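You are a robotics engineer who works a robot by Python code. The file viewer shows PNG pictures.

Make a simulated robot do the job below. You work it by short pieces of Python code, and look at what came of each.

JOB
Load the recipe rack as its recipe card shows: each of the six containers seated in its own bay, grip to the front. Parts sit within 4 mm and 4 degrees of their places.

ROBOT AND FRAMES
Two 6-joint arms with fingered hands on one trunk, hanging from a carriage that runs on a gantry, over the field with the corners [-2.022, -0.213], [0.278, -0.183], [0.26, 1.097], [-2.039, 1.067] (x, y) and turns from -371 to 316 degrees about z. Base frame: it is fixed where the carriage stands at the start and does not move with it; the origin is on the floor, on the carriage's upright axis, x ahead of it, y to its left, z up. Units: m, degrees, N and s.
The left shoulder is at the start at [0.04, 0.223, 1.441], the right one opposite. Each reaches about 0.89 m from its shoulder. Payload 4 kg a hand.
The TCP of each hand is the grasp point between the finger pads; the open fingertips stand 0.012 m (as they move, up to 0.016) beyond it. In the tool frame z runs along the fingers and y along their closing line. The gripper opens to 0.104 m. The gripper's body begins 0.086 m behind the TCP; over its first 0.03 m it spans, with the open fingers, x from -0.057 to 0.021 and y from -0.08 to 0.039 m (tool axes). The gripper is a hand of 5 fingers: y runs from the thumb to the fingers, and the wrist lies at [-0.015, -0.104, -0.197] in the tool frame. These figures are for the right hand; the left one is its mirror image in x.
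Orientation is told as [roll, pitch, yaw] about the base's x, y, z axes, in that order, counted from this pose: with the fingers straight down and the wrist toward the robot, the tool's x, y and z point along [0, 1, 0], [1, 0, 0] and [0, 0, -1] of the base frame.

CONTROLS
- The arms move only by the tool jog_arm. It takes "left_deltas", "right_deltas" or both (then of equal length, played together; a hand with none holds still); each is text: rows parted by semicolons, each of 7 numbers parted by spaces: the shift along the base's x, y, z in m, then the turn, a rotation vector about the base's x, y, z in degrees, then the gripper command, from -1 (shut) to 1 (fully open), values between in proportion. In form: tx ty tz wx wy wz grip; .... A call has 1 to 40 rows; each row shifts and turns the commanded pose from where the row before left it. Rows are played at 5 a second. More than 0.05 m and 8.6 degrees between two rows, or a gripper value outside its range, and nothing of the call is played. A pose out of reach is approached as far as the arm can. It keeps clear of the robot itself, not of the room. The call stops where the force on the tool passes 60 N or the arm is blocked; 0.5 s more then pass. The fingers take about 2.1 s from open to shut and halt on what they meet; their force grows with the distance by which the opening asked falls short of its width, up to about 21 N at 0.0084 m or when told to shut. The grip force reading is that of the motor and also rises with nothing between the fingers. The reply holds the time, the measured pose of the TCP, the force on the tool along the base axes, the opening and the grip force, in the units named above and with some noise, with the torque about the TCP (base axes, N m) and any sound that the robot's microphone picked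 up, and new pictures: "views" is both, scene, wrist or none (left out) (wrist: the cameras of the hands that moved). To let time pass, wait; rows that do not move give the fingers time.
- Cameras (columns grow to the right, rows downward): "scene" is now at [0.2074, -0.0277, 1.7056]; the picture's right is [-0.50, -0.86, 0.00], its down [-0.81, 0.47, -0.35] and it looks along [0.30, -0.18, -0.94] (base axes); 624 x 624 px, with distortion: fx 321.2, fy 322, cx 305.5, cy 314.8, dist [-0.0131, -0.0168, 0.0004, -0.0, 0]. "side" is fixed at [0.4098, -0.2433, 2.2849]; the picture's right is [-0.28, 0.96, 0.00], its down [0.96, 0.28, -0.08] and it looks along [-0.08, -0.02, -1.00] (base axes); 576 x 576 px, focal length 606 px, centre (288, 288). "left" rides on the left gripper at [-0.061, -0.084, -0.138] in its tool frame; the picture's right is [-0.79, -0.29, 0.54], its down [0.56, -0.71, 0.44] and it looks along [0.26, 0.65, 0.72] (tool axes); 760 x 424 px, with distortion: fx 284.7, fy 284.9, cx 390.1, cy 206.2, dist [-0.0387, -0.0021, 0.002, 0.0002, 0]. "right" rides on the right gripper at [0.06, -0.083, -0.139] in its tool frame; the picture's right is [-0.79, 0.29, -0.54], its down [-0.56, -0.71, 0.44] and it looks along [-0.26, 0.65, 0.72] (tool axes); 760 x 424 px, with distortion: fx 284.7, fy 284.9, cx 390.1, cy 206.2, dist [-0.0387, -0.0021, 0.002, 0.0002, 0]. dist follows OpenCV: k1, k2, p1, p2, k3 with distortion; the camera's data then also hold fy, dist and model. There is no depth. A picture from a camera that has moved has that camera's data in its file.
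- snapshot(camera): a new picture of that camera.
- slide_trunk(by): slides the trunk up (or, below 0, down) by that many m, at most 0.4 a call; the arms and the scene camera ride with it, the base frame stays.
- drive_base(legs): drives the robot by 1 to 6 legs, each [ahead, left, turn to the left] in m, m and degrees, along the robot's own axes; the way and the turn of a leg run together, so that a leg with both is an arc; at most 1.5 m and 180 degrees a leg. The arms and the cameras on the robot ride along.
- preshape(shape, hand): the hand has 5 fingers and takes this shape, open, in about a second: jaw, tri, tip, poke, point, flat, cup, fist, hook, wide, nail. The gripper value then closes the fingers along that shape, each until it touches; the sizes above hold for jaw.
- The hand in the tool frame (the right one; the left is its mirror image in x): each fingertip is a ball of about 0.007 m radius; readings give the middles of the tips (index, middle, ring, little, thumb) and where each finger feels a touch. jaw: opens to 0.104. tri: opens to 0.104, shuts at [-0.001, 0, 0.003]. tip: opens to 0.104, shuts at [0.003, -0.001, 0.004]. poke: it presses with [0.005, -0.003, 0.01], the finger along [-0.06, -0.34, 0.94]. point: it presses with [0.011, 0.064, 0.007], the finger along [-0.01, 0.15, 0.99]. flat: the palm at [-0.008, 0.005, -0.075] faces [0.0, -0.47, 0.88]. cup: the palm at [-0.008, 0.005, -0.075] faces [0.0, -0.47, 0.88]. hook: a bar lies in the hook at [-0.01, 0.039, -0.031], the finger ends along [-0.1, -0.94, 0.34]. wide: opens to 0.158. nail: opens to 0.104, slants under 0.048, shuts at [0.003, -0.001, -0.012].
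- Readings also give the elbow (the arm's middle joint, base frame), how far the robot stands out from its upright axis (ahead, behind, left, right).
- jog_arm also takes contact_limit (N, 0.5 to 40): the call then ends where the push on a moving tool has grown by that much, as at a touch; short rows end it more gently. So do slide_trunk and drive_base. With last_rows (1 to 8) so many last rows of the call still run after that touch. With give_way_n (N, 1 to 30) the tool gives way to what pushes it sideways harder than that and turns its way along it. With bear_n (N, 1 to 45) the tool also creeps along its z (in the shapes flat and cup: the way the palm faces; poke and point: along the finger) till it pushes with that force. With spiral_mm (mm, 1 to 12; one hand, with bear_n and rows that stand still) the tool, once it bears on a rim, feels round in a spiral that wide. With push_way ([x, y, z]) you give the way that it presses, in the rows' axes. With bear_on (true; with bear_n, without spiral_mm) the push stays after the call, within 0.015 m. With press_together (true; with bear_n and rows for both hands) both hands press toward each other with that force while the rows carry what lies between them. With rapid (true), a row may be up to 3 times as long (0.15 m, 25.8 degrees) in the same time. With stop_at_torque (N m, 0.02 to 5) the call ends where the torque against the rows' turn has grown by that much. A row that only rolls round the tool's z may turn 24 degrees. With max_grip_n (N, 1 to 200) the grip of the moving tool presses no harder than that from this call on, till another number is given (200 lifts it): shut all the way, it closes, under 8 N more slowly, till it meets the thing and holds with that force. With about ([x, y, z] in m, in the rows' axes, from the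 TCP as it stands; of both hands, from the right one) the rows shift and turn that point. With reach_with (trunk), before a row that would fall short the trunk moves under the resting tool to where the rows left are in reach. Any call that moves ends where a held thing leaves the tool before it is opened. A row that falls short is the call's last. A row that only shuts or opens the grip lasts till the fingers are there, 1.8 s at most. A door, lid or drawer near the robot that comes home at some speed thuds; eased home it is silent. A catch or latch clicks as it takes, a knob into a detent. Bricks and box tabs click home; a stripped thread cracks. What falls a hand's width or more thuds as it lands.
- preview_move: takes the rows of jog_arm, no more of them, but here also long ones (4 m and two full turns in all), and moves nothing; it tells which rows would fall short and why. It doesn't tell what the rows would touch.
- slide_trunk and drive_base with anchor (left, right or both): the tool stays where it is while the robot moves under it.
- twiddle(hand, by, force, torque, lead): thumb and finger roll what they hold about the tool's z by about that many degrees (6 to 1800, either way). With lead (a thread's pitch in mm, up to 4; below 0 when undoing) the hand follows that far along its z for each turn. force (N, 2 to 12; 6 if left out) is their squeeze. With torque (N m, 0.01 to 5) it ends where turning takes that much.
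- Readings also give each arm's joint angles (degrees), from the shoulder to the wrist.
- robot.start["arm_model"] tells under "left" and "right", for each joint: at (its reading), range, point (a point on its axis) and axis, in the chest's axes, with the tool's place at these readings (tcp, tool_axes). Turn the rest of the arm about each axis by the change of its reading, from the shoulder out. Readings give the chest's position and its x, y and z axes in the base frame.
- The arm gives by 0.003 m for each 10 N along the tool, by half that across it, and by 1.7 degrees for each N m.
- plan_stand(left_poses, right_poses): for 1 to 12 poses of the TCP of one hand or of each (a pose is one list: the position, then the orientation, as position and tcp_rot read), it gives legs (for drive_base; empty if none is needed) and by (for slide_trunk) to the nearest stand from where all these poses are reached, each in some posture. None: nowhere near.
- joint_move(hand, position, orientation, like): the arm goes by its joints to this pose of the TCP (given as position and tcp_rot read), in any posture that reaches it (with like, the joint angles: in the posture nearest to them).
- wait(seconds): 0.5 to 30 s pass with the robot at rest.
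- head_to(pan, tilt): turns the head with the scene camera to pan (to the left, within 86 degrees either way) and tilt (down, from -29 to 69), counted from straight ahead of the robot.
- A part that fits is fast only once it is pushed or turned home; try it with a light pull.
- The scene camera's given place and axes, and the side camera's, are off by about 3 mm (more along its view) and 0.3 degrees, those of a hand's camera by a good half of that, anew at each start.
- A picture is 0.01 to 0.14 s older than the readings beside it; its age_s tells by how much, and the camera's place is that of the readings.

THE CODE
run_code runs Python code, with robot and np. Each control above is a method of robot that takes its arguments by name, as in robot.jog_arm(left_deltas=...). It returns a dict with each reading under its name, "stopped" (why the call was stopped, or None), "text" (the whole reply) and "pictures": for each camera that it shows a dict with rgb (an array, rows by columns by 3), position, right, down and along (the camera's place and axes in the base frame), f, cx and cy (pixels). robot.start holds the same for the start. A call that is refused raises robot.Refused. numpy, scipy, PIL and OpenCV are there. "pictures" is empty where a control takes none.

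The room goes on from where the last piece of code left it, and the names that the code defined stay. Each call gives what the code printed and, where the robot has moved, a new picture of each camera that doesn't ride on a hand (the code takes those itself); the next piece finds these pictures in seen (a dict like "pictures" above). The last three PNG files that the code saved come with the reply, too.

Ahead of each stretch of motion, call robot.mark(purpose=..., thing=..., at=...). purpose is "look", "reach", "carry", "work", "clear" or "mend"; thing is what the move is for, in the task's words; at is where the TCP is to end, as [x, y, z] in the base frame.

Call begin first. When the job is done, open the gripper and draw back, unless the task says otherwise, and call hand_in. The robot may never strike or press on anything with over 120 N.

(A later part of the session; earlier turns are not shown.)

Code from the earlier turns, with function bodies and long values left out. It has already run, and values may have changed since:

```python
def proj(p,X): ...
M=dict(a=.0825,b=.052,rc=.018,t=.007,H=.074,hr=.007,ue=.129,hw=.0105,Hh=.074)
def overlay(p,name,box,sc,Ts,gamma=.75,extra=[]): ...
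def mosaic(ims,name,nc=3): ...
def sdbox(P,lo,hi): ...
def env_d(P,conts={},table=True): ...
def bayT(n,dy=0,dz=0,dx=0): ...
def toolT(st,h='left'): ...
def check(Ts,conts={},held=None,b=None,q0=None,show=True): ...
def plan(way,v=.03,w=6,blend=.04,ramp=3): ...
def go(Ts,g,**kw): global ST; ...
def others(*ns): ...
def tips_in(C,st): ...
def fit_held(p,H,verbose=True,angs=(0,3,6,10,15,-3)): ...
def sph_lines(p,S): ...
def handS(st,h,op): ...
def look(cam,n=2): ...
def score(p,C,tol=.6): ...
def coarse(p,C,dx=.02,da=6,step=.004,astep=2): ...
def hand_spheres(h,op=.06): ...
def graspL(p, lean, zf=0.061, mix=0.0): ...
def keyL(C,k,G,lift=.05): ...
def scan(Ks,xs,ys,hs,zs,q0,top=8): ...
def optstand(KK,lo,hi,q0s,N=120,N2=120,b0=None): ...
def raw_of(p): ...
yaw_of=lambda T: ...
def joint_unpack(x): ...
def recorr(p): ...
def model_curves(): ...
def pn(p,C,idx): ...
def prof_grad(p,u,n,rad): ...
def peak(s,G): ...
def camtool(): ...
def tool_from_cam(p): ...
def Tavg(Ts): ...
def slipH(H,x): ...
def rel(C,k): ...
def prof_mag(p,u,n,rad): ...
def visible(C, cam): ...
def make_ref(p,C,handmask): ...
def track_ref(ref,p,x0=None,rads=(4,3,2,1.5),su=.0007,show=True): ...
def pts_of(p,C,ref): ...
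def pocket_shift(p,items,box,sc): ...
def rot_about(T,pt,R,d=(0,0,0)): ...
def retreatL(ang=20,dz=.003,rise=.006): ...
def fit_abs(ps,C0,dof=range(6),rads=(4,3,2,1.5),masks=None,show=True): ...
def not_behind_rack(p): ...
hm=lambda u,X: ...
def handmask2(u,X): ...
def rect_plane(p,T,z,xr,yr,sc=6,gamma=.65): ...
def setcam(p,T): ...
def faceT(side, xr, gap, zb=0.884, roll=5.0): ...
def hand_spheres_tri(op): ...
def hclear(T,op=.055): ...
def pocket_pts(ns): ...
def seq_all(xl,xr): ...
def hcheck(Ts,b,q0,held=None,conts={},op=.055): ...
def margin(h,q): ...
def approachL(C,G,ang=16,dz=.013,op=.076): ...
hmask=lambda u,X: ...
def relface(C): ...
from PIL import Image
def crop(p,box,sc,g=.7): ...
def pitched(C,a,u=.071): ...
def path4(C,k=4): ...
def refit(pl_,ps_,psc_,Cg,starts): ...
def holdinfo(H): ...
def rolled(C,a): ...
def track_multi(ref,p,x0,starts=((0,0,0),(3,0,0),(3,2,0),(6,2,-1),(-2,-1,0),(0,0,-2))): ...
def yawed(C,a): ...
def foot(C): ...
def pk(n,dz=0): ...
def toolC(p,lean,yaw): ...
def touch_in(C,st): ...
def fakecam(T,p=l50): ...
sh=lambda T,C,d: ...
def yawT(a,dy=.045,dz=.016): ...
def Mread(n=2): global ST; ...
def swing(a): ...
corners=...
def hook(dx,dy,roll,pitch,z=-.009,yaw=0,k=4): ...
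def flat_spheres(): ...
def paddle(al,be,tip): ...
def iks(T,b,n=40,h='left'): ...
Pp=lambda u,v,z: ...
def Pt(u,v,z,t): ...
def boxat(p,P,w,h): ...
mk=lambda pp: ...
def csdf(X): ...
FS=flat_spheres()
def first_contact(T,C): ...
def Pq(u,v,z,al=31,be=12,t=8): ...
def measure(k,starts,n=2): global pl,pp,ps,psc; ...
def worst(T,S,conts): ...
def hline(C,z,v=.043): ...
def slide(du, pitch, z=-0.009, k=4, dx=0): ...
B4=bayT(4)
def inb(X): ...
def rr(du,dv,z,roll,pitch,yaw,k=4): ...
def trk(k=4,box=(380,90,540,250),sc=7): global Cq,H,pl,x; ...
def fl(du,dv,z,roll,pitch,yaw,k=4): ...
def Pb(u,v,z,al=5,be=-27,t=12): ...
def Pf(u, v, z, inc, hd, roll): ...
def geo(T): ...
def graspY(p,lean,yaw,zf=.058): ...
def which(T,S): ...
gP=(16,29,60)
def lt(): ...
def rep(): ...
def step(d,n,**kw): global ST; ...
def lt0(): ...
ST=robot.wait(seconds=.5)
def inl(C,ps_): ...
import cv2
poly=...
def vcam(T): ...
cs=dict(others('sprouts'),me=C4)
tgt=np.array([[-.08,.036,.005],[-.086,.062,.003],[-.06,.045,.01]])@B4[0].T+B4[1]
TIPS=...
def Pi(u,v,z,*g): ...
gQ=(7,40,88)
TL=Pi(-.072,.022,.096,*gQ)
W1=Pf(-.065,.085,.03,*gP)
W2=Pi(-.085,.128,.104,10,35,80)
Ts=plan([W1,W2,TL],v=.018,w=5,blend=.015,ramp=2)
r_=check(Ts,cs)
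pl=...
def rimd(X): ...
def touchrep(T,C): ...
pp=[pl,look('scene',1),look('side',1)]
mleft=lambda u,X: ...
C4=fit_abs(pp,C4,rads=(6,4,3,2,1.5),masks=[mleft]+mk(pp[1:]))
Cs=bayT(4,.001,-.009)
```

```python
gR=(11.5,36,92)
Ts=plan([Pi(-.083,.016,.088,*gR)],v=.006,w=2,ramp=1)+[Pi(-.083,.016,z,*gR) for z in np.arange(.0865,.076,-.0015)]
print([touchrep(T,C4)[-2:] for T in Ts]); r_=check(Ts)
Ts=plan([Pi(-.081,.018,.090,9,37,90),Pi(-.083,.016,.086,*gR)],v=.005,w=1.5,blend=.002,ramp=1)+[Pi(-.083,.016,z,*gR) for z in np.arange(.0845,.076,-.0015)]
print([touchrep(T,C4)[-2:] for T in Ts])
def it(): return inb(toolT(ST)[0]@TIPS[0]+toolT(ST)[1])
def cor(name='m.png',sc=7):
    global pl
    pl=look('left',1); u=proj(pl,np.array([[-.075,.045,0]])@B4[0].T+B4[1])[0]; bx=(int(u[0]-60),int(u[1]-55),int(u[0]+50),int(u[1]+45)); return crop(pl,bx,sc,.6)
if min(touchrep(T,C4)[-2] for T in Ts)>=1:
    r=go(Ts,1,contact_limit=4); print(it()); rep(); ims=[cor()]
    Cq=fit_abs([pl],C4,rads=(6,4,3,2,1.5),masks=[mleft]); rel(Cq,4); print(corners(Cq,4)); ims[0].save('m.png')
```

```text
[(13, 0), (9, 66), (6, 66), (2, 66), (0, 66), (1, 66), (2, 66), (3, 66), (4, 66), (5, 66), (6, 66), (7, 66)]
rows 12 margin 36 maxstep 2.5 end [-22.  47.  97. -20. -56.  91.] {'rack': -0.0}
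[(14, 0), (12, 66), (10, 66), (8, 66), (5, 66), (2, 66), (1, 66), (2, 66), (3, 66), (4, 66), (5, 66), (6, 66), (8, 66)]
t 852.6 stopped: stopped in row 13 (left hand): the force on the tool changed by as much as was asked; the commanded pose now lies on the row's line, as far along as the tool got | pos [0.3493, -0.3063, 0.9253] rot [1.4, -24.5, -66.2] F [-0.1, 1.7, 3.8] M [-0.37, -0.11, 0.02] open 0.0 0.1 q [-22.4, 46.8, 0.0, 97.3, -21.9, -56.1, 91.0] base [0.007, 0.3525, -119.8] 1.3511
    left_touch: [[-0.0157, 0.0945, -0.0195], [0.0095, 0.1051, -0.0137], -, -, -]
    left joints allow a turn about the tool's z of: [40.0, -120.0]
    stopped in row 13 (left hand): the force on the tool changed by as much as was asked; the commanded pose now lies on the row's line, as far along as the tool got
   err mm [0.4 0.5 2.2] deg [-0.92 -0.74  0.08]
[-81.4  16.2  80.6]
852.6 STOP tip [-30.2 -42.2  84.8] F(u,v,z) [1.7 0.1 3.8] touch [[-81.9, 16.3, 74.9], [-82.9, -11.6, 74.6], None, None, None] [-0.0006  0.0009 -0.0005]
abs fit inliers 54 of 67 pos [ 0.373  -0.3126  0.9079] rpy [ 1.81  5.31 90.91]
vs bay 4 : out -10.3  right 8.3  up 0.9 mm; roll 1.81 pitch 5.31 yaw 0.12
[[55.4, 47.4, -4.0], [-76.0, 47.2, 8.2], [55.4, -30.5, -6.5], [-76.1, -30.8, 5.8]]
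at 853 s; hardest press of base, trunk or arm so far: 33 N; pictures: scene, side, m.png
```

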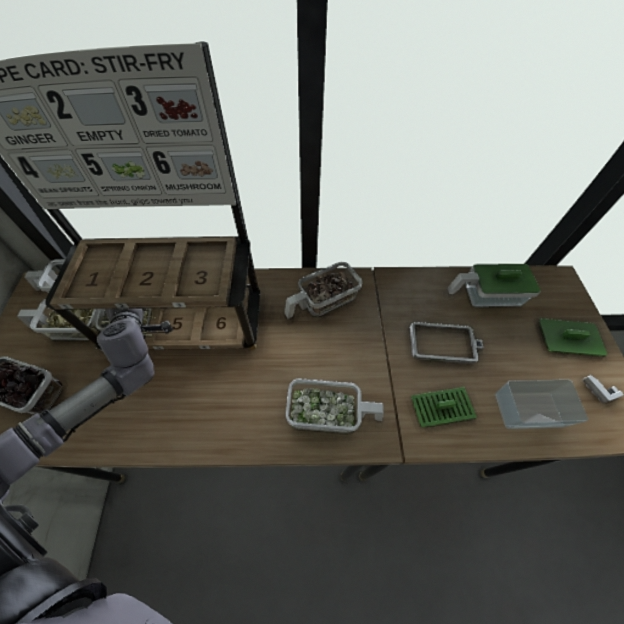

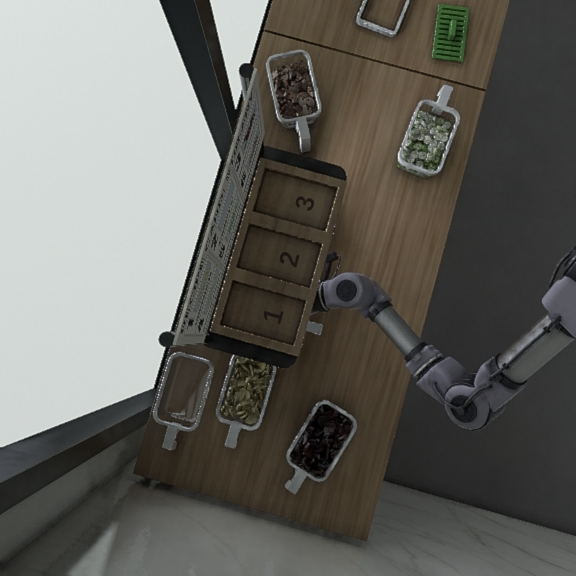

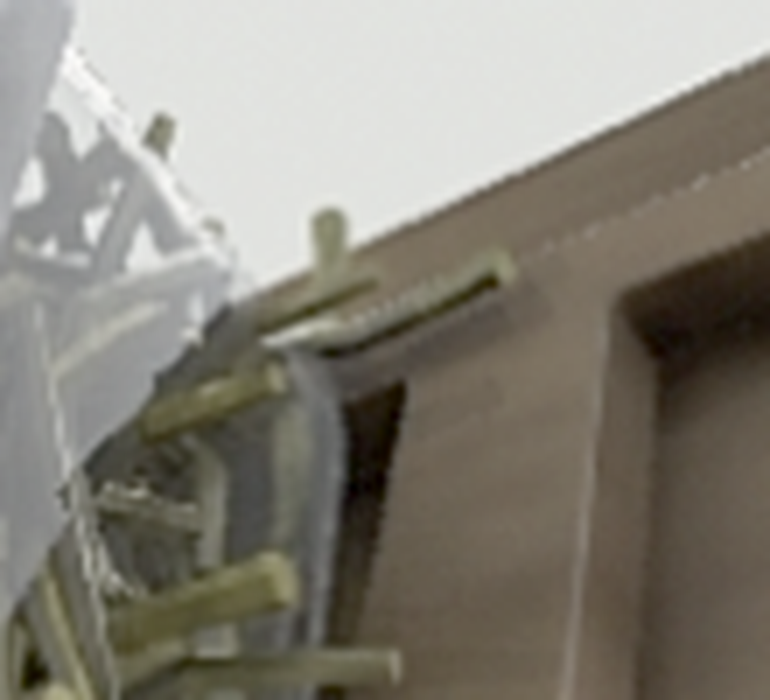

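```python
ims=[]
step([.009,-.0005,-.001],5); print(it()); ims.append(cor(sc=6))
step([0,0,-.006],3,contact_limit=8); print(it()); ims.append(cor(sc=6))
if not ST['stopped']:
    step([0,0,-.007],4,contact_limit=8); print(it()); ims.append(cor(sc=6))
mosaic(ims,'m.png',2)
```

```text
854.1 None tip [-23.  -42.3  83.6] F(u,v,z) [1.5 0.3 3. ] touch [None, [-78.0, -10.3, 76.0], None, None, None] [-0.0006  0.0009 -0.0005]
[-74.1  16.2  79.1]
855.2 None tip [-21.8 -41.   78.6] F(u,v,z) [1.3 1.7 3.1] touch [[-81.7, 19.2, 76.6], [-81.2, -9.1, 75.1], None, None, None] [-0.0006  0.0009 -0.0005]
[-73.   17.5  74.3]
856.5 None tip [-21.5 -42.1  71.4] F(u,v,z) [ 2.5 -0.3  8.4] touch [[-81.8, 17.2, 75.7], [-81.6, -11.8, 75.0], None, [-21.0, -46.6, 69.7], None] [-0.001  -0.001   0.0024]
[-73.2  15.7  71. ]
at 857 s; hardest press of base, trunk or arm so far: 33 N; pictures: scene, side, m.png
```

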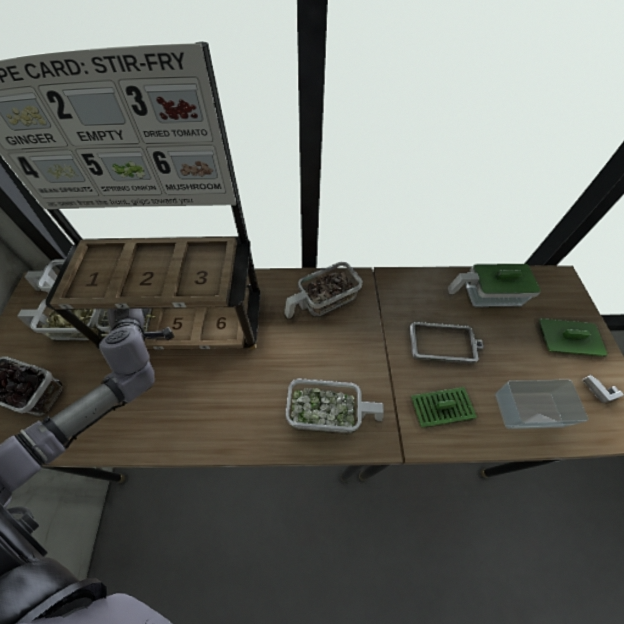

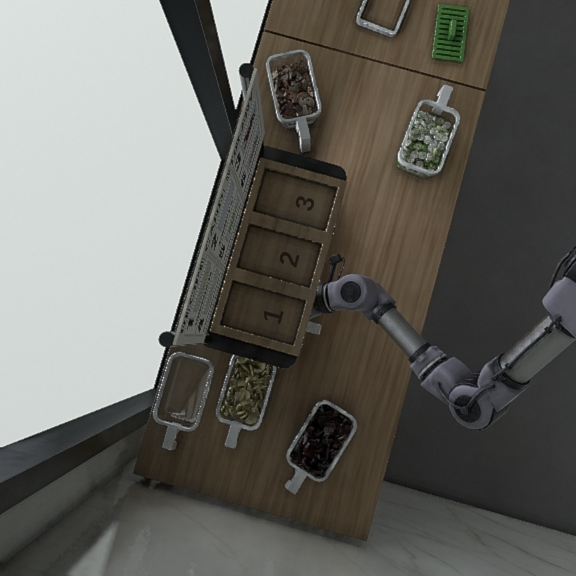

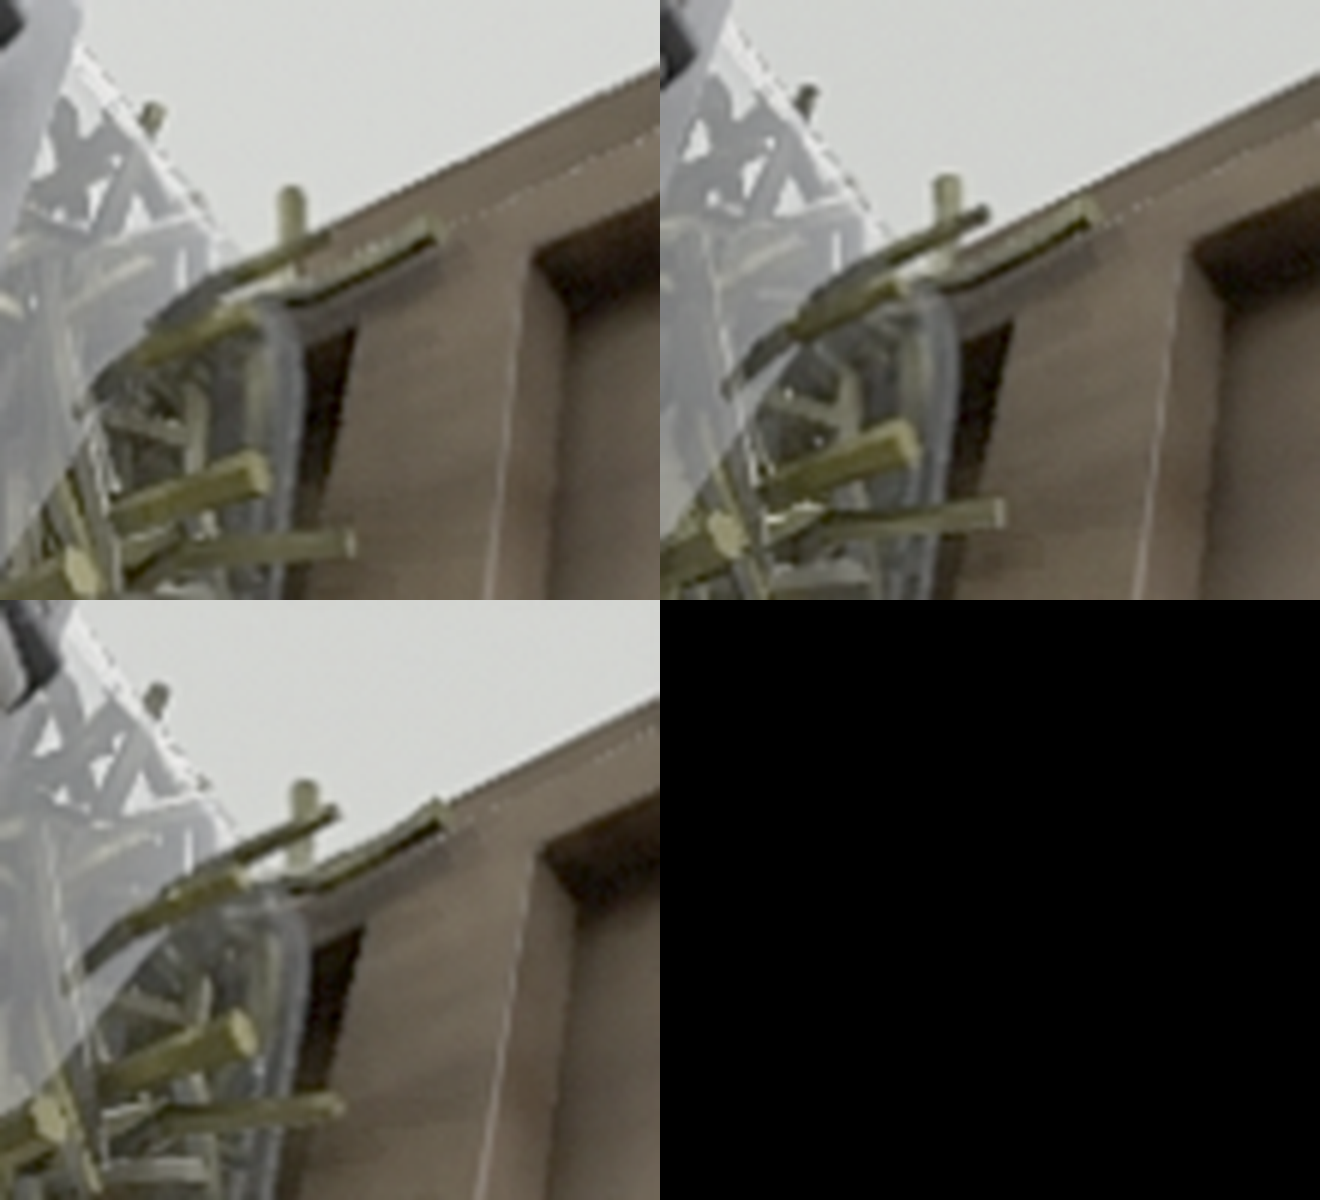

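```python
ims=[]
for i in range(3):
    step([.004,0,0],2); print(it()); ims.append(cor(sc=6))
    if ST['left_contact_force'][2]<4: break
mosaic(ims,'m.png',2)
```

```text
857.5 None tip [-17.6 -40.9  67.5] F(u,v,z) [-0.3  1.1 -0.2] touch [None, None, None, [-17.2, -47.3, 68.2], None] [-0.0007 -0.0006  0.0007]
[-69.4  17.2  64.8]
at 858 s; hardest press of base, trunk or arm so far: 33 N; pictures: scene, side, m.png
```

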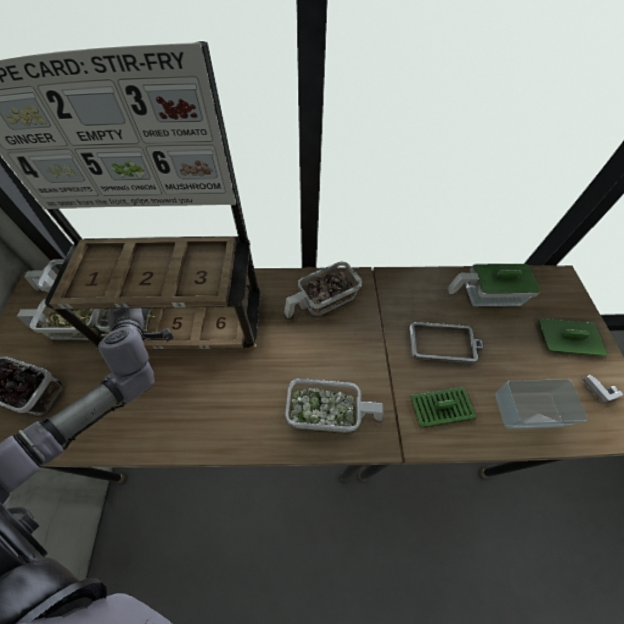

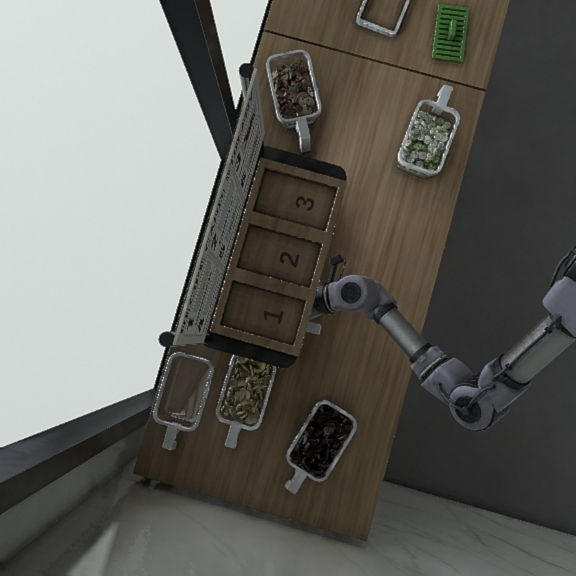

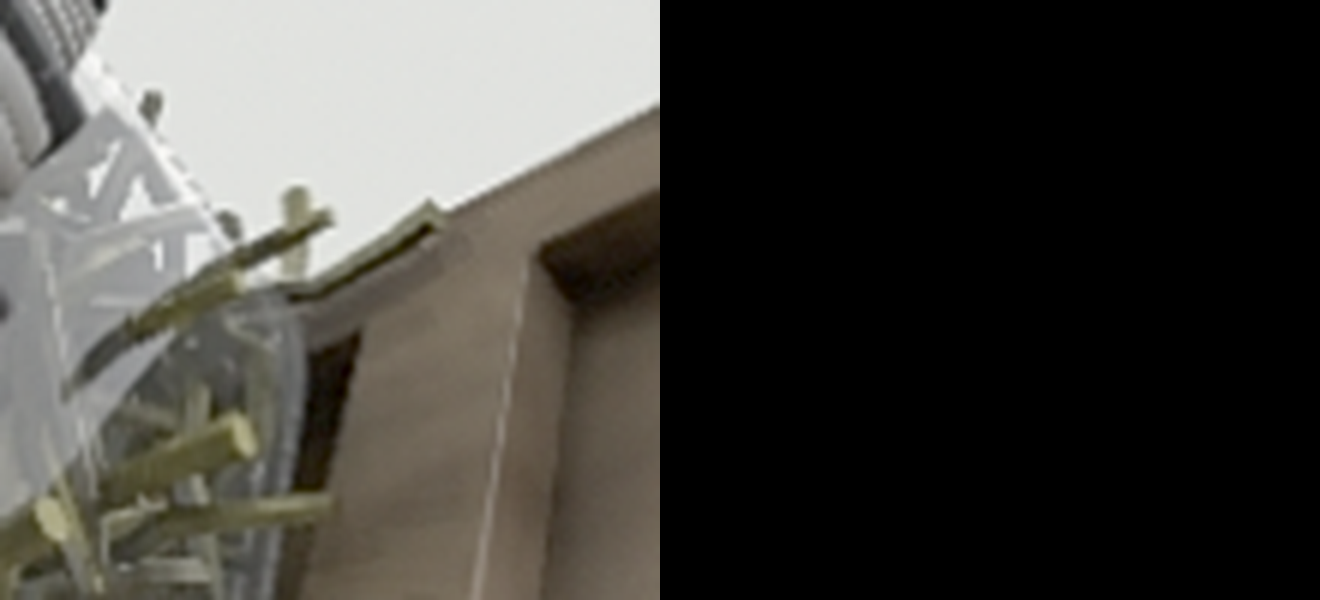

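```python
print(touchrep(toolT(ST),C4))
for g in ((8,36,92),(9,36,94),(10,36,94),(9,30,94)):
  for u_ in (-.098,-.105):
    for z_ in np.arange(.09,.06,-.0005):
        if min(touchrep(Pi(u_,.012,z_,*g),C4)[0][:2])<=0: break
    for z2 in np.arange(.09,.05,-.0005):
        if min(touchrep(Pi(u_+.006,.012,z2,*g),Cs)[0][:2])<=0: break
    print(g,u_,round(z_,4),touchrep(Pi(u_,.012,z_+.004,*g),C4),round(z2,4),touchrep(Pi(u_+.006,.012,z2-.006,*g),Cs))
```

```text
([-1, 2, 11, -2], 'palm', -3, 'thumb', -9, 'wrist', 45, 'rack', 27, 66)
(8, 36, 92) -0.098 0.082 ([4, 5, 4, 9], 'palm', 12, 'thumb', -2, 'wrist', 38, 'rack', 2, 67) 0.0695 ([-6, -6, -6, -5], 'palm', -2, 'thumb', -17, 'wrist', 21, 'rack', 16, 67)
(8, 36, 92) -0.105 0.081 ([4, 5, 3, 7], 'palm', 11, 'thumb', -3, 'wrist', 34, 'rack', -4, 67) 0.0685 ([-6, -5, -7, -6], 'palm', -3, 'thumb', -17, 'wrist', 17, 'rack', 11, 67)
(9, 36, 94) -0.098 0.0815 ([4, 5, 5, 11], 'palm', 14, 'thumb', 1, 'wrist', 42, 'rack', -2, 66) 0.0695 ([-6, -5, -5, -2], 'palm', 0, 'thumb', -16, 'wrist', 25, 'rack', 11, 67)
(9, 36, 94) -0.105 0.0805 ([4, 6, 5, 10], 'palm', 12, 'thumb', 0, 'wrist', 38, 'rack', -7, 67) 0.0675 ([-6, -5, -6, -4], 'palm', -2, 'thumb', -17, 'wrist', 20, 'rack', 6, 67)
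(10, 36, 94) -0.098 0.0815 ([4, 5, 5, 11], 'palm', 15, 'thumb', 4, 'wrist', 44, 'rack', -5, 66) 0.069 ([-6, -5, -5, -2], 'palm', 1, 'thumb', -14, 'wrist', 27, 'rack', 9, 67)
(10, 36, 94) -0.105 0.08 ([4, 5, 4, 9], 'palm', 13, 'thumb', 2, 'wrist', 40, 'rack', -9, 67) 0.0675 ([-6, -5, -6, -4], 'palm', -1, 'thumb', -15, 'wrist', 22, 'rack', 3, 67)
(9, 30, 94) -0.098 0.082 ([4, 6, 6, 11], 'palm', 16, 'thumb', 2, 'wrist', 39, 'rack', 0, 66) 0.0695 ([-6, -4, -5, -2], 'palm', 3, 'thumb', -17, 'wrist', 21, 'rack', 17, 67)
(9, 30, 94) -0.105 0.08 ([4, 5, 5, 9], 'palm', 14, 'thumb', -1, 'wrist', 35, 'rack', -1, 66) 0.0675 ([-6, -5, -5, -4], 'palm', 2, 'thumb', -19, 'wrist', 16, 'rack', 12, 67)
at 858 s; hardest press of base, trunk or arm so far: 33 N; pictures: none, as the robot has not moved
```

```python
gR=(9,34,93)
Ts=plan([Pi(-.068,.015,.080,10,35,93),Pi(-.076,.013,.086,*gR),Pi(-.094,.012,.0855,*gR)],v=.006,w=1.5,blend=.004,ramp=1)
print([touchrep(T,C4)[-2:]+(min(touchrep(T,C4)[0]),) for T in Ts])
r=go(Ts,1,contact_limit=4); print(it())
if not r['stopped']:
    step([0,0,-.012],8,contact_limit=5); print(it())
cor().save('m.png')
```

```text
[(26, 66, -3), (23, 66, 0), (20, 0, 2), (17, 0, 2), (14, 66, 3), (10, 66, 3), (7, 66, 2), (4, 66, 4), (2, 66, 4)]
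t 862.5 stopped: None | pos [0.3591, -0.3183, 0.93] rot [2.7, -24.9, -68.7] F [-0.7, -0.5, 0.9] M [0.0, -0.03, 0.01] open 0.0 0.1 q [-22.4, 49.0, 0.0, 95.2, -21.1, -53.3, 90.7] base [0.007, 0.3525, -119.8] 1.3511
    left joints allow a turn about the tool's z of: [40.0, -130.0]
   err mm [0.7 0.5 0.9] deg [0.6  0.29 0.3 ]
[-94.1  10.6  85.5]
864.8 STOP tip [-45.3 -46.7  82.9] F(u,v,z) [-1.3 -0.7  2. ] touch [[-87.6, 15.2, 76.7], None, [-80.3, -34.0, 75.6], None, [-62.5, 50.4, 74.3]] [-0.0007 -0.0006  0.0007]
[-95.3  13.   79.3]
at 865 s; hardest press of base, trunk or arm so far: 33 N; pictures: scene, side, m.png
```

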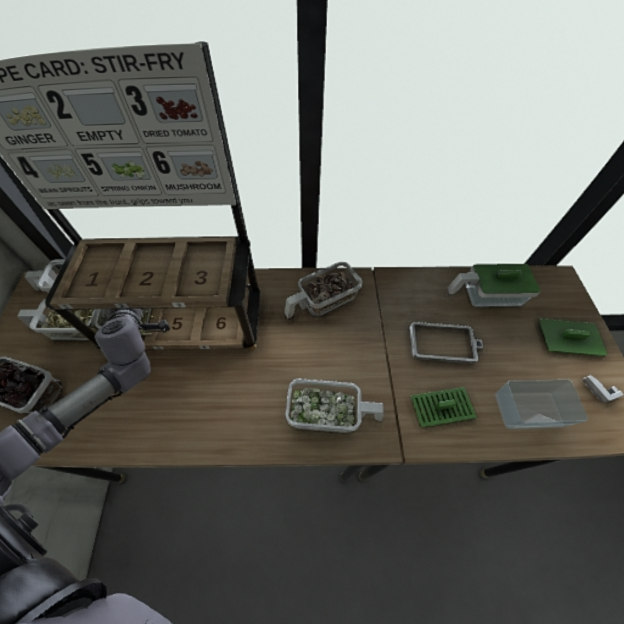

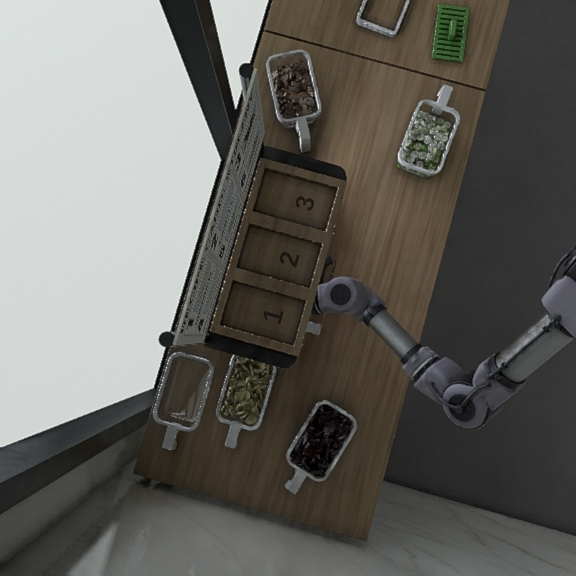

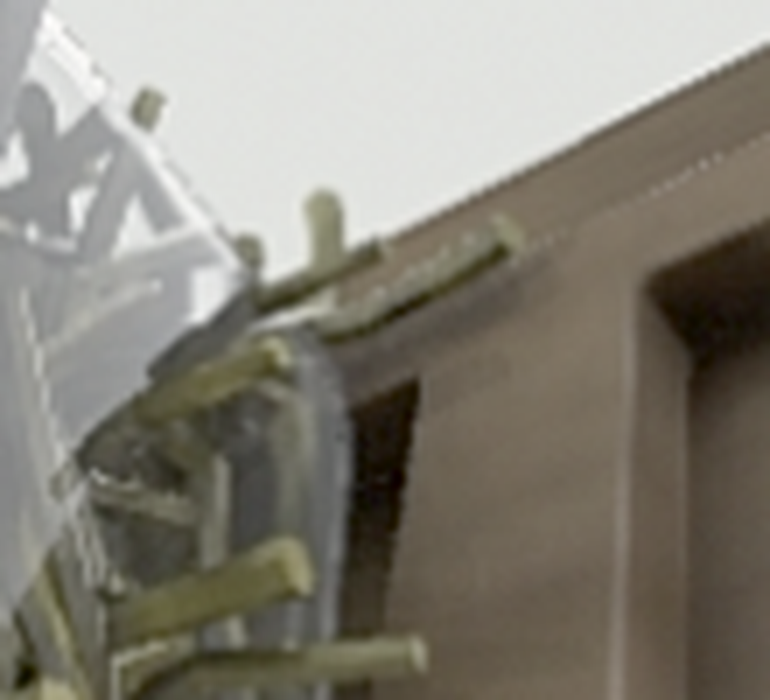

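```python
ims=[]
step([.005,0,-.003],3); print(it()); ims.append(cor(sc=6))
step([.005,0,-.002],3); print(it()); ims.append(cor(sc=6))
mosaic(ims,'m.png',2)
```

```text
865.9 None tip [-42.2 -48.   81.3] F(u,v,z) [-3.5  0.1  5.6] touch [[-86.1, 14.3, 76.4], [-85.4, -14.1, 75.5], [-78.1, -34.5, 75.7], None, [-58.7, 48.9, 74.6]] [-0.0007 -0.0006  0.0007]
[-91.9  11.9  77.7]
867.0 None tip [-36.7 -48.3  81.1] F(u,v,z) [-3.   1.2  8. ] touch [[-79.8, 14.0, 76.2], [-81.4, -13.9, 75.9], [-74.6, -35.5, 76.3], None, [-53.5, 48.2, 74.4]] [-0.0007 -0.0006  0.0007]
[-86.4  11.7  77.6]
at 867 s; hardest press of base, trunk or arm so far: 33 N; pictures: scene, side, m.png
```

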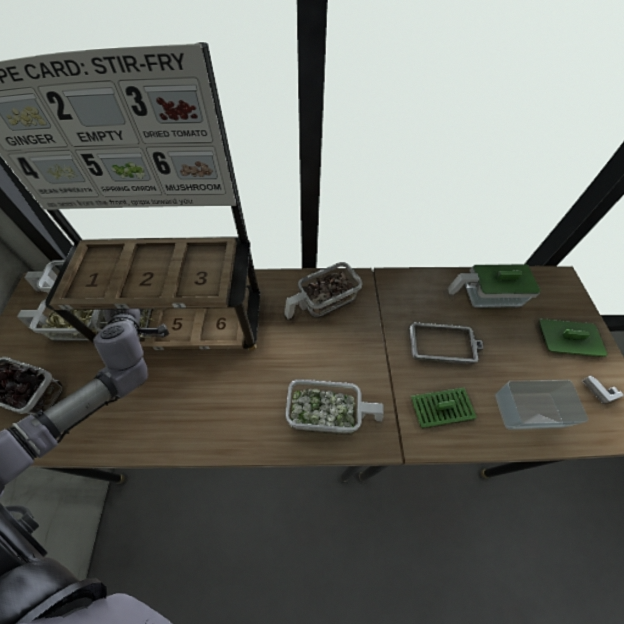

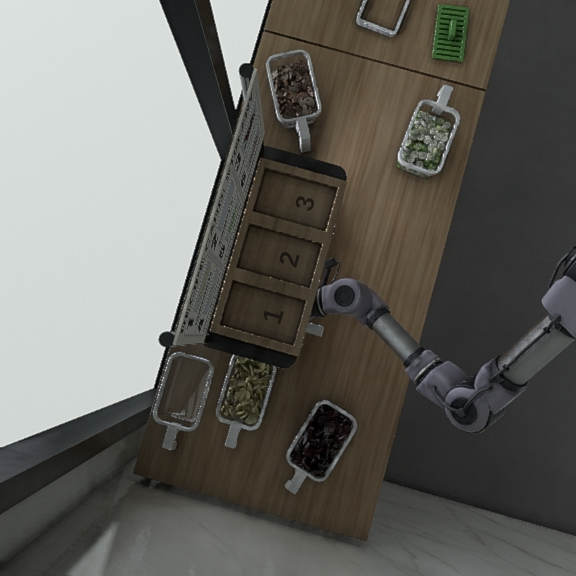

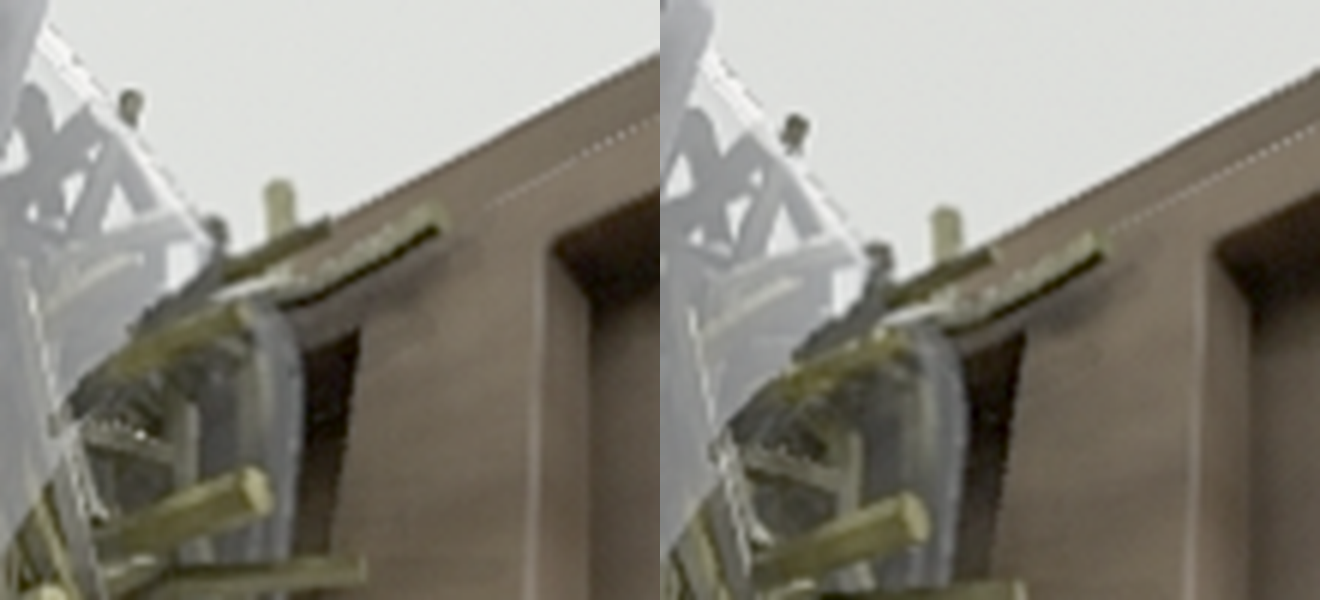

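```python
ims=[]
step([.004,0,0],2); print(it()); ims.append(cor(sc=6))
if it()[2]>75.5:
    step([.003,0,0],2); print(it()); ims.append(cor(sc=6))
mosaic(ims,'m.png',2)
```

```text
867.9 None tip [-31.1 -49.1  77.8] F(u,v,z) [-1.5 -0.1  3.8] touch [[-77.9, 11.2, 67.9], None, None, None, None] [-0.0007 -0.0006  0.0007]
[-81.1  10.6  74.3]
at 869 s; hardest press of base, trunk or arm so far: 33 N; pictures: scene, side, m.png
```

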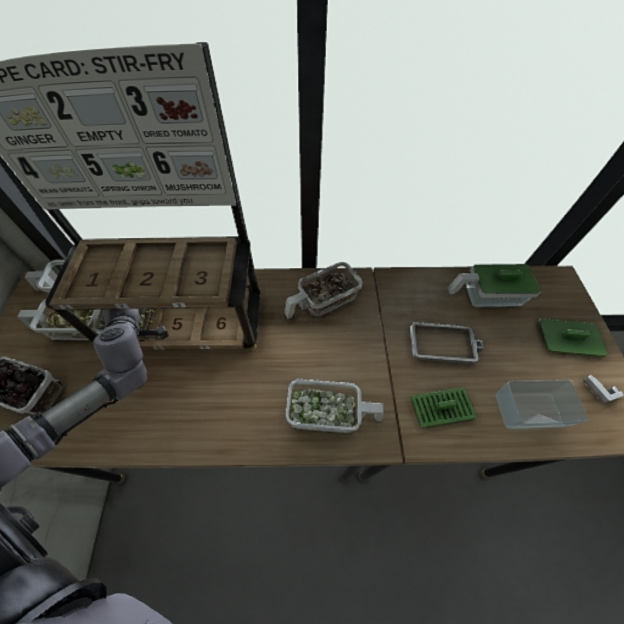

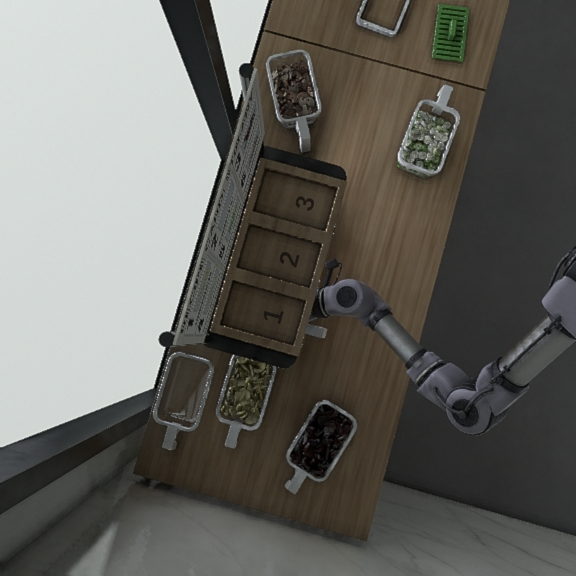

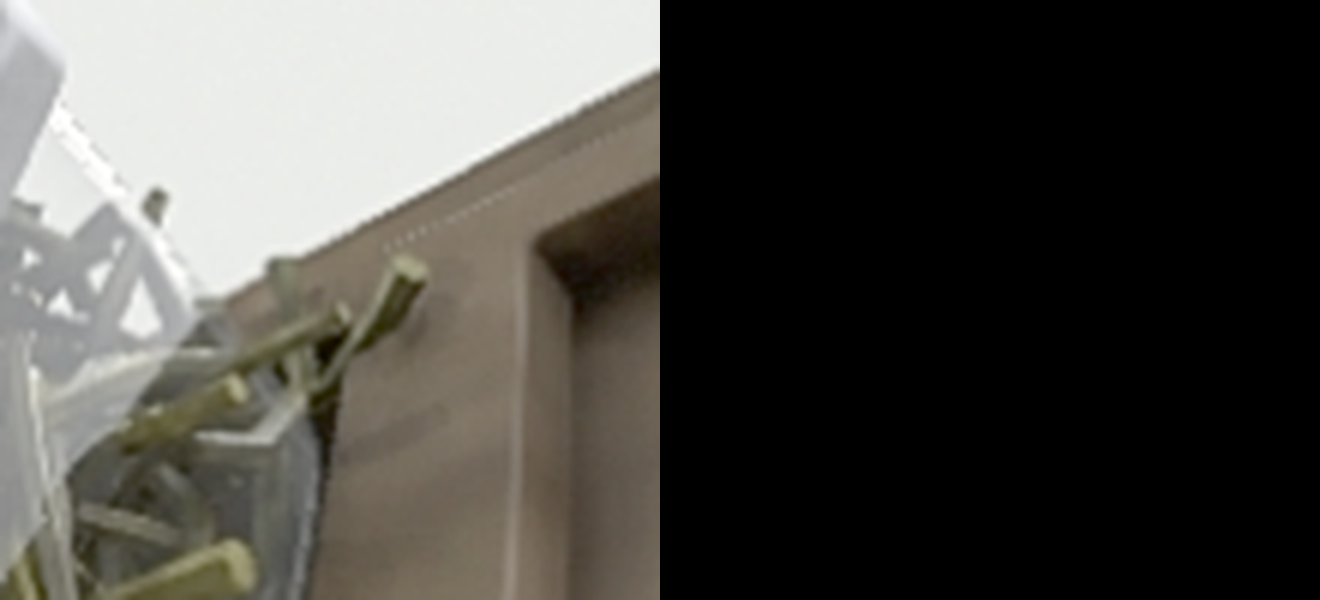

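```python
ims=[]
step([-.001,0,-.006],3,contact_limit=7); print(it()); ims.append(cor(sc=6))
if not ST['stopped']:
    step([0,0,-.005],3,contact_limit=6); print(it()); ims.append(cor(sc=6))
ST=robot.wait(seconds=5); rep(); print(it()); ims.append(cor(sc=6))
mosaic(ims,'m.png',2)
pp=[pl,look('scene',1),look('side',1)]
for C0 in (bayT(4,.001,-.009),fl(.002,0,-.008,0,1.5,0)):
    Cq=fit_abs(pp,C0,rads=(6,4,3,2,1.5),masks=[mleft]+mk(pp[1:])); rel(Cq,4); print(corners(Cq,4))
overlay(pl,'l2.png',(200,80,560,424),3.5,[Cq],gamma=.6,extra=[pk(4),pk(5),foot(Cq)])
```

```text
874.1 None tip [-33.6 -47.6  74. ] F(u,v,z) [-0.6 -0.8  7. ] touch [[-79.5, 13.5, 67.6], [-79.7, -14.9, 66.4], None, None, [-28.1, 47.8, 69.3]] [-0.0007 -0.0006  0.0007]
[-83.4  12.3  70.9]
876.1 None tip [-33.1 -47.   71.6] F(u,v,z) [-0.2  2.2  9.2] touch [[-79.5, 13.5, 66.3], [-79.9, -13.2, 64.5], None, None, [-16.2, 47.7, 71.1]] [-0.0007 -0.0006  0.0007]
[-83.1  12.7  68.8]
882.0 None tip [-33.9 -46.6  70.6] F(u,v,z) [-1.2  3.5 10.8] touch [[-77.9, 15.3, 64.5], None, None, None, [-49.5, 47.6, 64.8]] [-0.0007 -0.0006  0.0007]
[-83.2  13.7  67.8]
abs fit inliers 181 of 212 pos [ 0.3846 -0.3002  0.8974] rpy [ 0.41 -0.16 91.24]
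vs bay 4 : out 1.9  right -3.4  up -9.6 mm; roll 0.41 pitch -0.16 yaw 0.45
[[67.5, 36.1, -9.2], [-64.4, 35.1, -9.5], [68.2, -41.9, -9.7], [-63.8, -42.9, -10.1]]
abs fit inliers 180 of 211 pos [ 0.3846 -0.3002  0.8974] rpy [ 0.39 -0.15 91.22]
vs bay 4 : out 1.8  right -3.4  up -9.6 mm; roll 0.39 pitch -0.15 yaw 0.43
[[67.5, 36.1, -9.2], [-64.5, 35.1, -9.5], [68.1, -41.9, -9.7], [-63.9, -42.9, -10.0]]
at 885 s; hardest press of base, trunk or arm so far: 33 N; pictures: scene, side, m.png, l2.png
```

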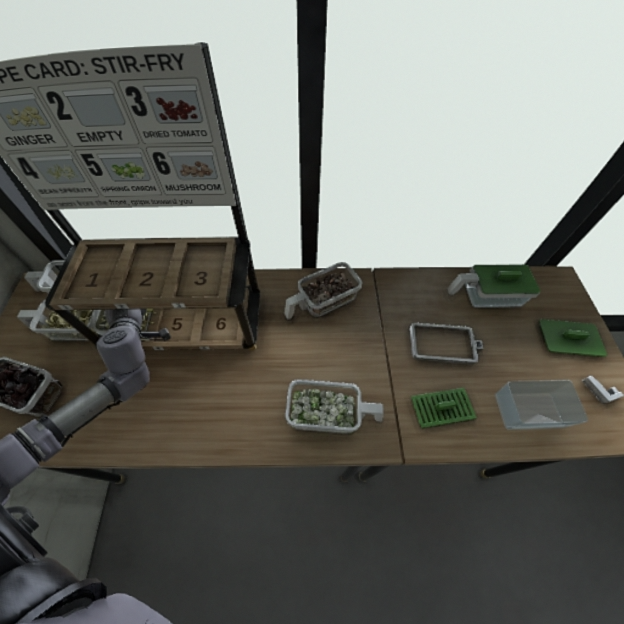

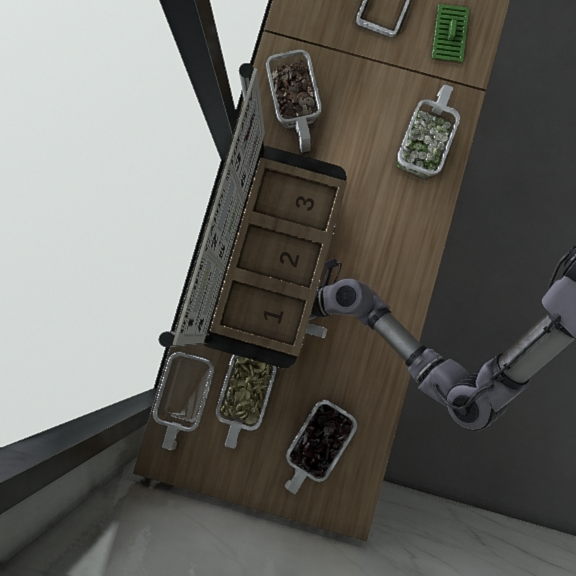

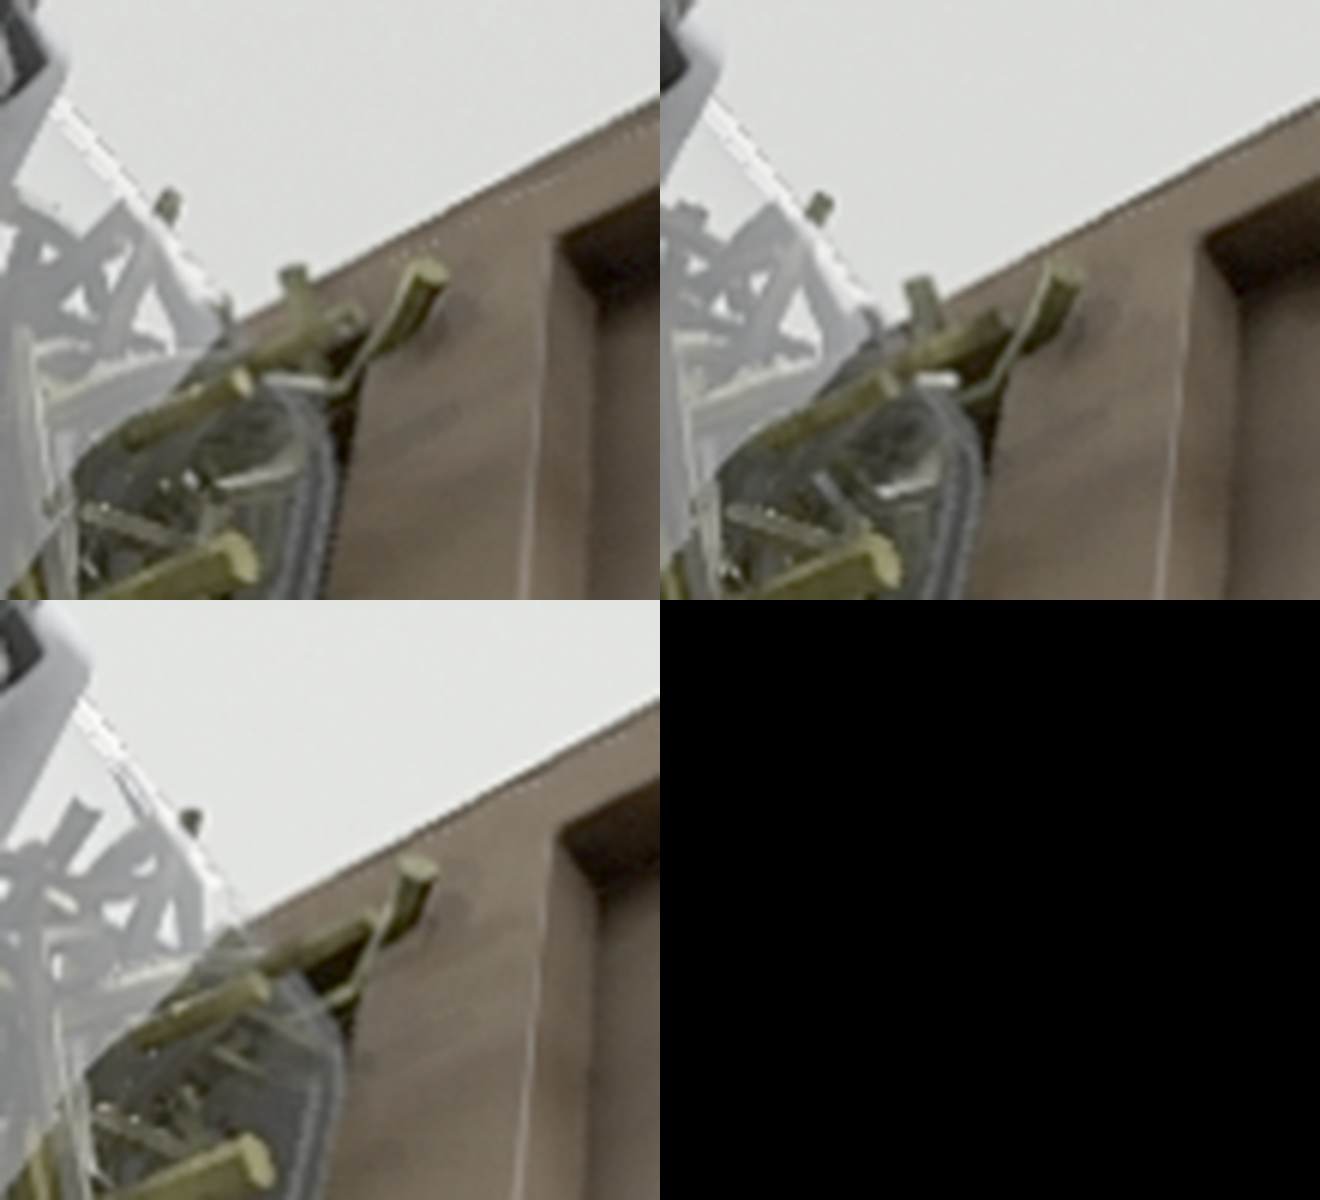

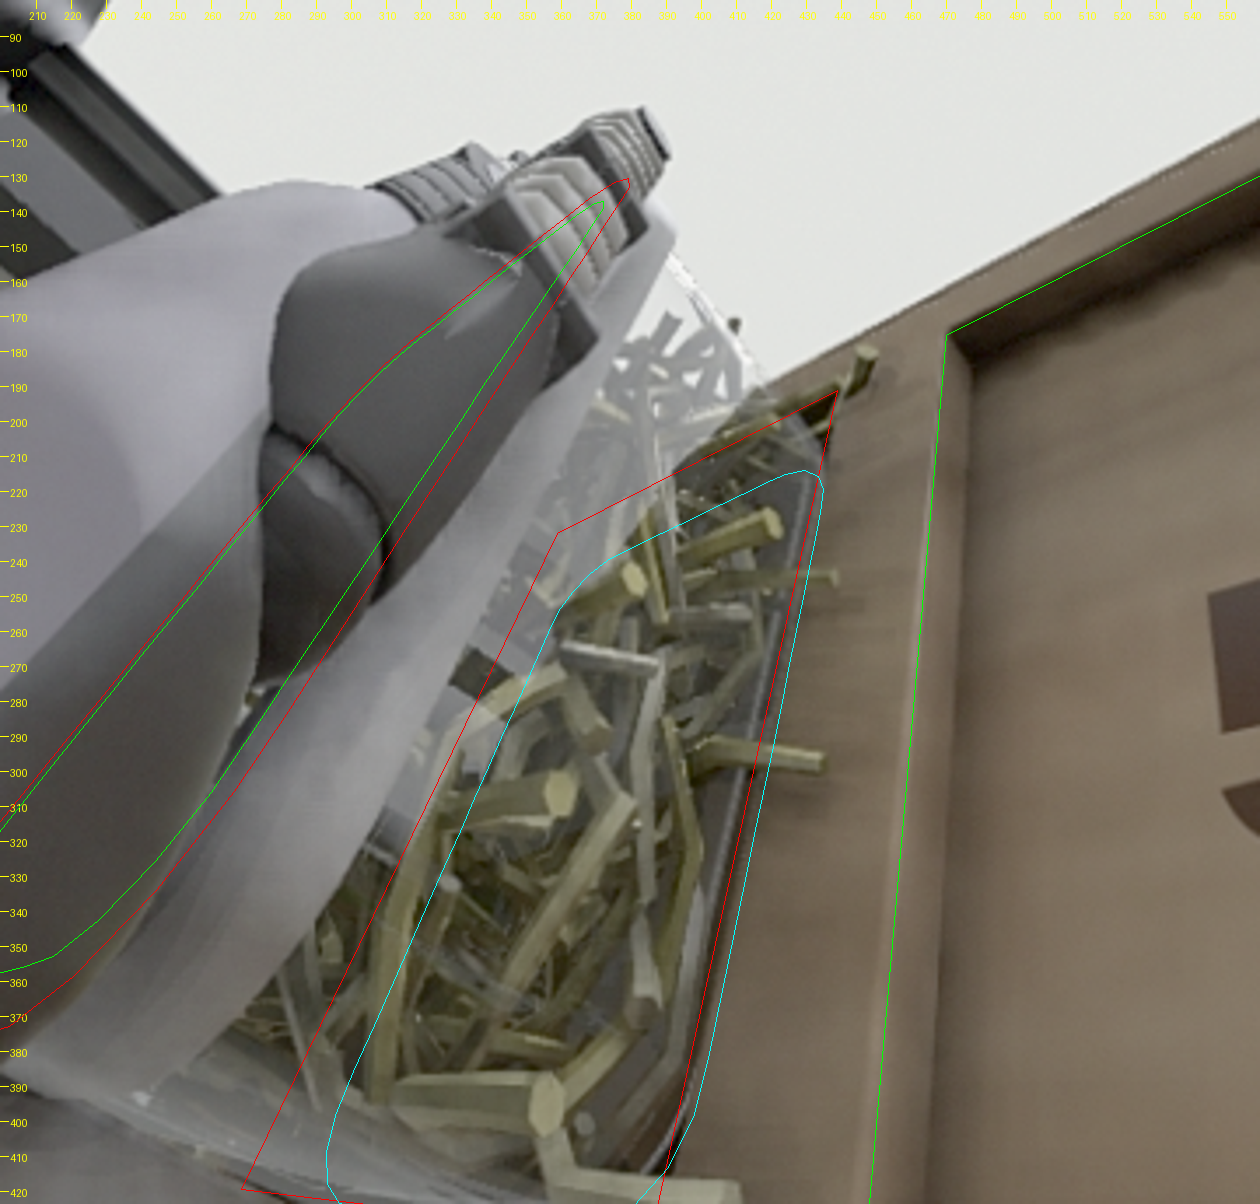

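```python
ims=[]
for i in range(2):
    ST=robot.wait(seconds=8); rep(); ims.append(cor(sc=6))
robot.mark(purpose='clear',thing='bean sprouts container',at=Pi(-.072,.022,.092,*gQ)[1].tolist())
step([0,0,.014],7); print(it()); ims.append(cor(sc=6))
step([.004,0,.008],3); print(it()); ims.append(cor(sc=6))
mosaic(ims,'m.png',2)
pp=[pl,look('scene',1),look('side',1)]
for C0 in (Cq,fl(.002,0,-.008,0,2,0)):
    Cq=fit_abs(pp,C0,rads=(6,4,3,2,1.5),masks=[mleft]+mk(pp[1:])); rel(Cq,4); print(corners(Cq,4))
overlay(pl,'l2.png',(200,80,560,424),3.5,[Cq],gamma=.6,extra=[pk(4),pk(5),foot(Cq)])
```

```text
896.8 None tip [-34.6 -47.7  71.7] F(u,v,z) [-2.4  2.7  8.8] touch [[-78.6, 14.0, 64.5], [-79.0, -13.1, 64.8], None, None, [-50.5, 47.8, 65.1]] [-0.0007 -0.0006  0.0007]
905.7 None tip [-34.5 -47.9  71.5] F(u,v,z) [-1.6  2.8  8.5] touch [[-79.4, 13.6, 65.2], [-79.4, -13.3, 64.4], None, None, [-51.2, 47.8, 64.7]] [-0.0007 -0.0006  0.0007]
908.5 None tip [-31.2 -49.2  79.8] F(u,v,z) [-0.4 -1.5 -0.5] touch [[-76.4, 11.4, 69.6], None, None, None, None] [-0.0007 -0.0006  0.0007]
[-81.1  10.5  76.1]
910.3 None tip [-27.4 -48.6  86.1] F(u,v,z) [ 0.3 -0.8 -0.5] touch [] [-0.0007 -0.0006  0.0007]
[-77.1  11.3  82.4]
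abs fit inliers 180 of 241 pos [ 0.3851 -0.3027  0.8992] rpy [ 0.37  1.59 91.92]
vs bay 4 : out -0.6  right -3.9  up -7.8 mm; roll 0.37 pitch 1.59 yaw 1.13
[[64.6, 36.4, -9.4], [-67.3, 33.8, -5.7], [66.1, -41.6, -9.9], [-65.8, -44.2, -6.2]]
abs fit inliers 209 of 268 pos [ 0.3816 -0.3002  0.9005] rpy [ 0.66  2.33 90.27]
vs bay 4 : out 1.9  right -0.4  up -6.5 mm; roll 0.66 pitch 2.33 yaw -0.52
[[68.2, 38.0, -8.8], [-63.6, 39.2, -3.4], [67.5, -40.0, -9.7], [-64.4, -38.8, -4.3]]
at 913 s; hardest press of base, trunk or arm so far: 33 N; pictures: scene, side, m.png, l2.png
```

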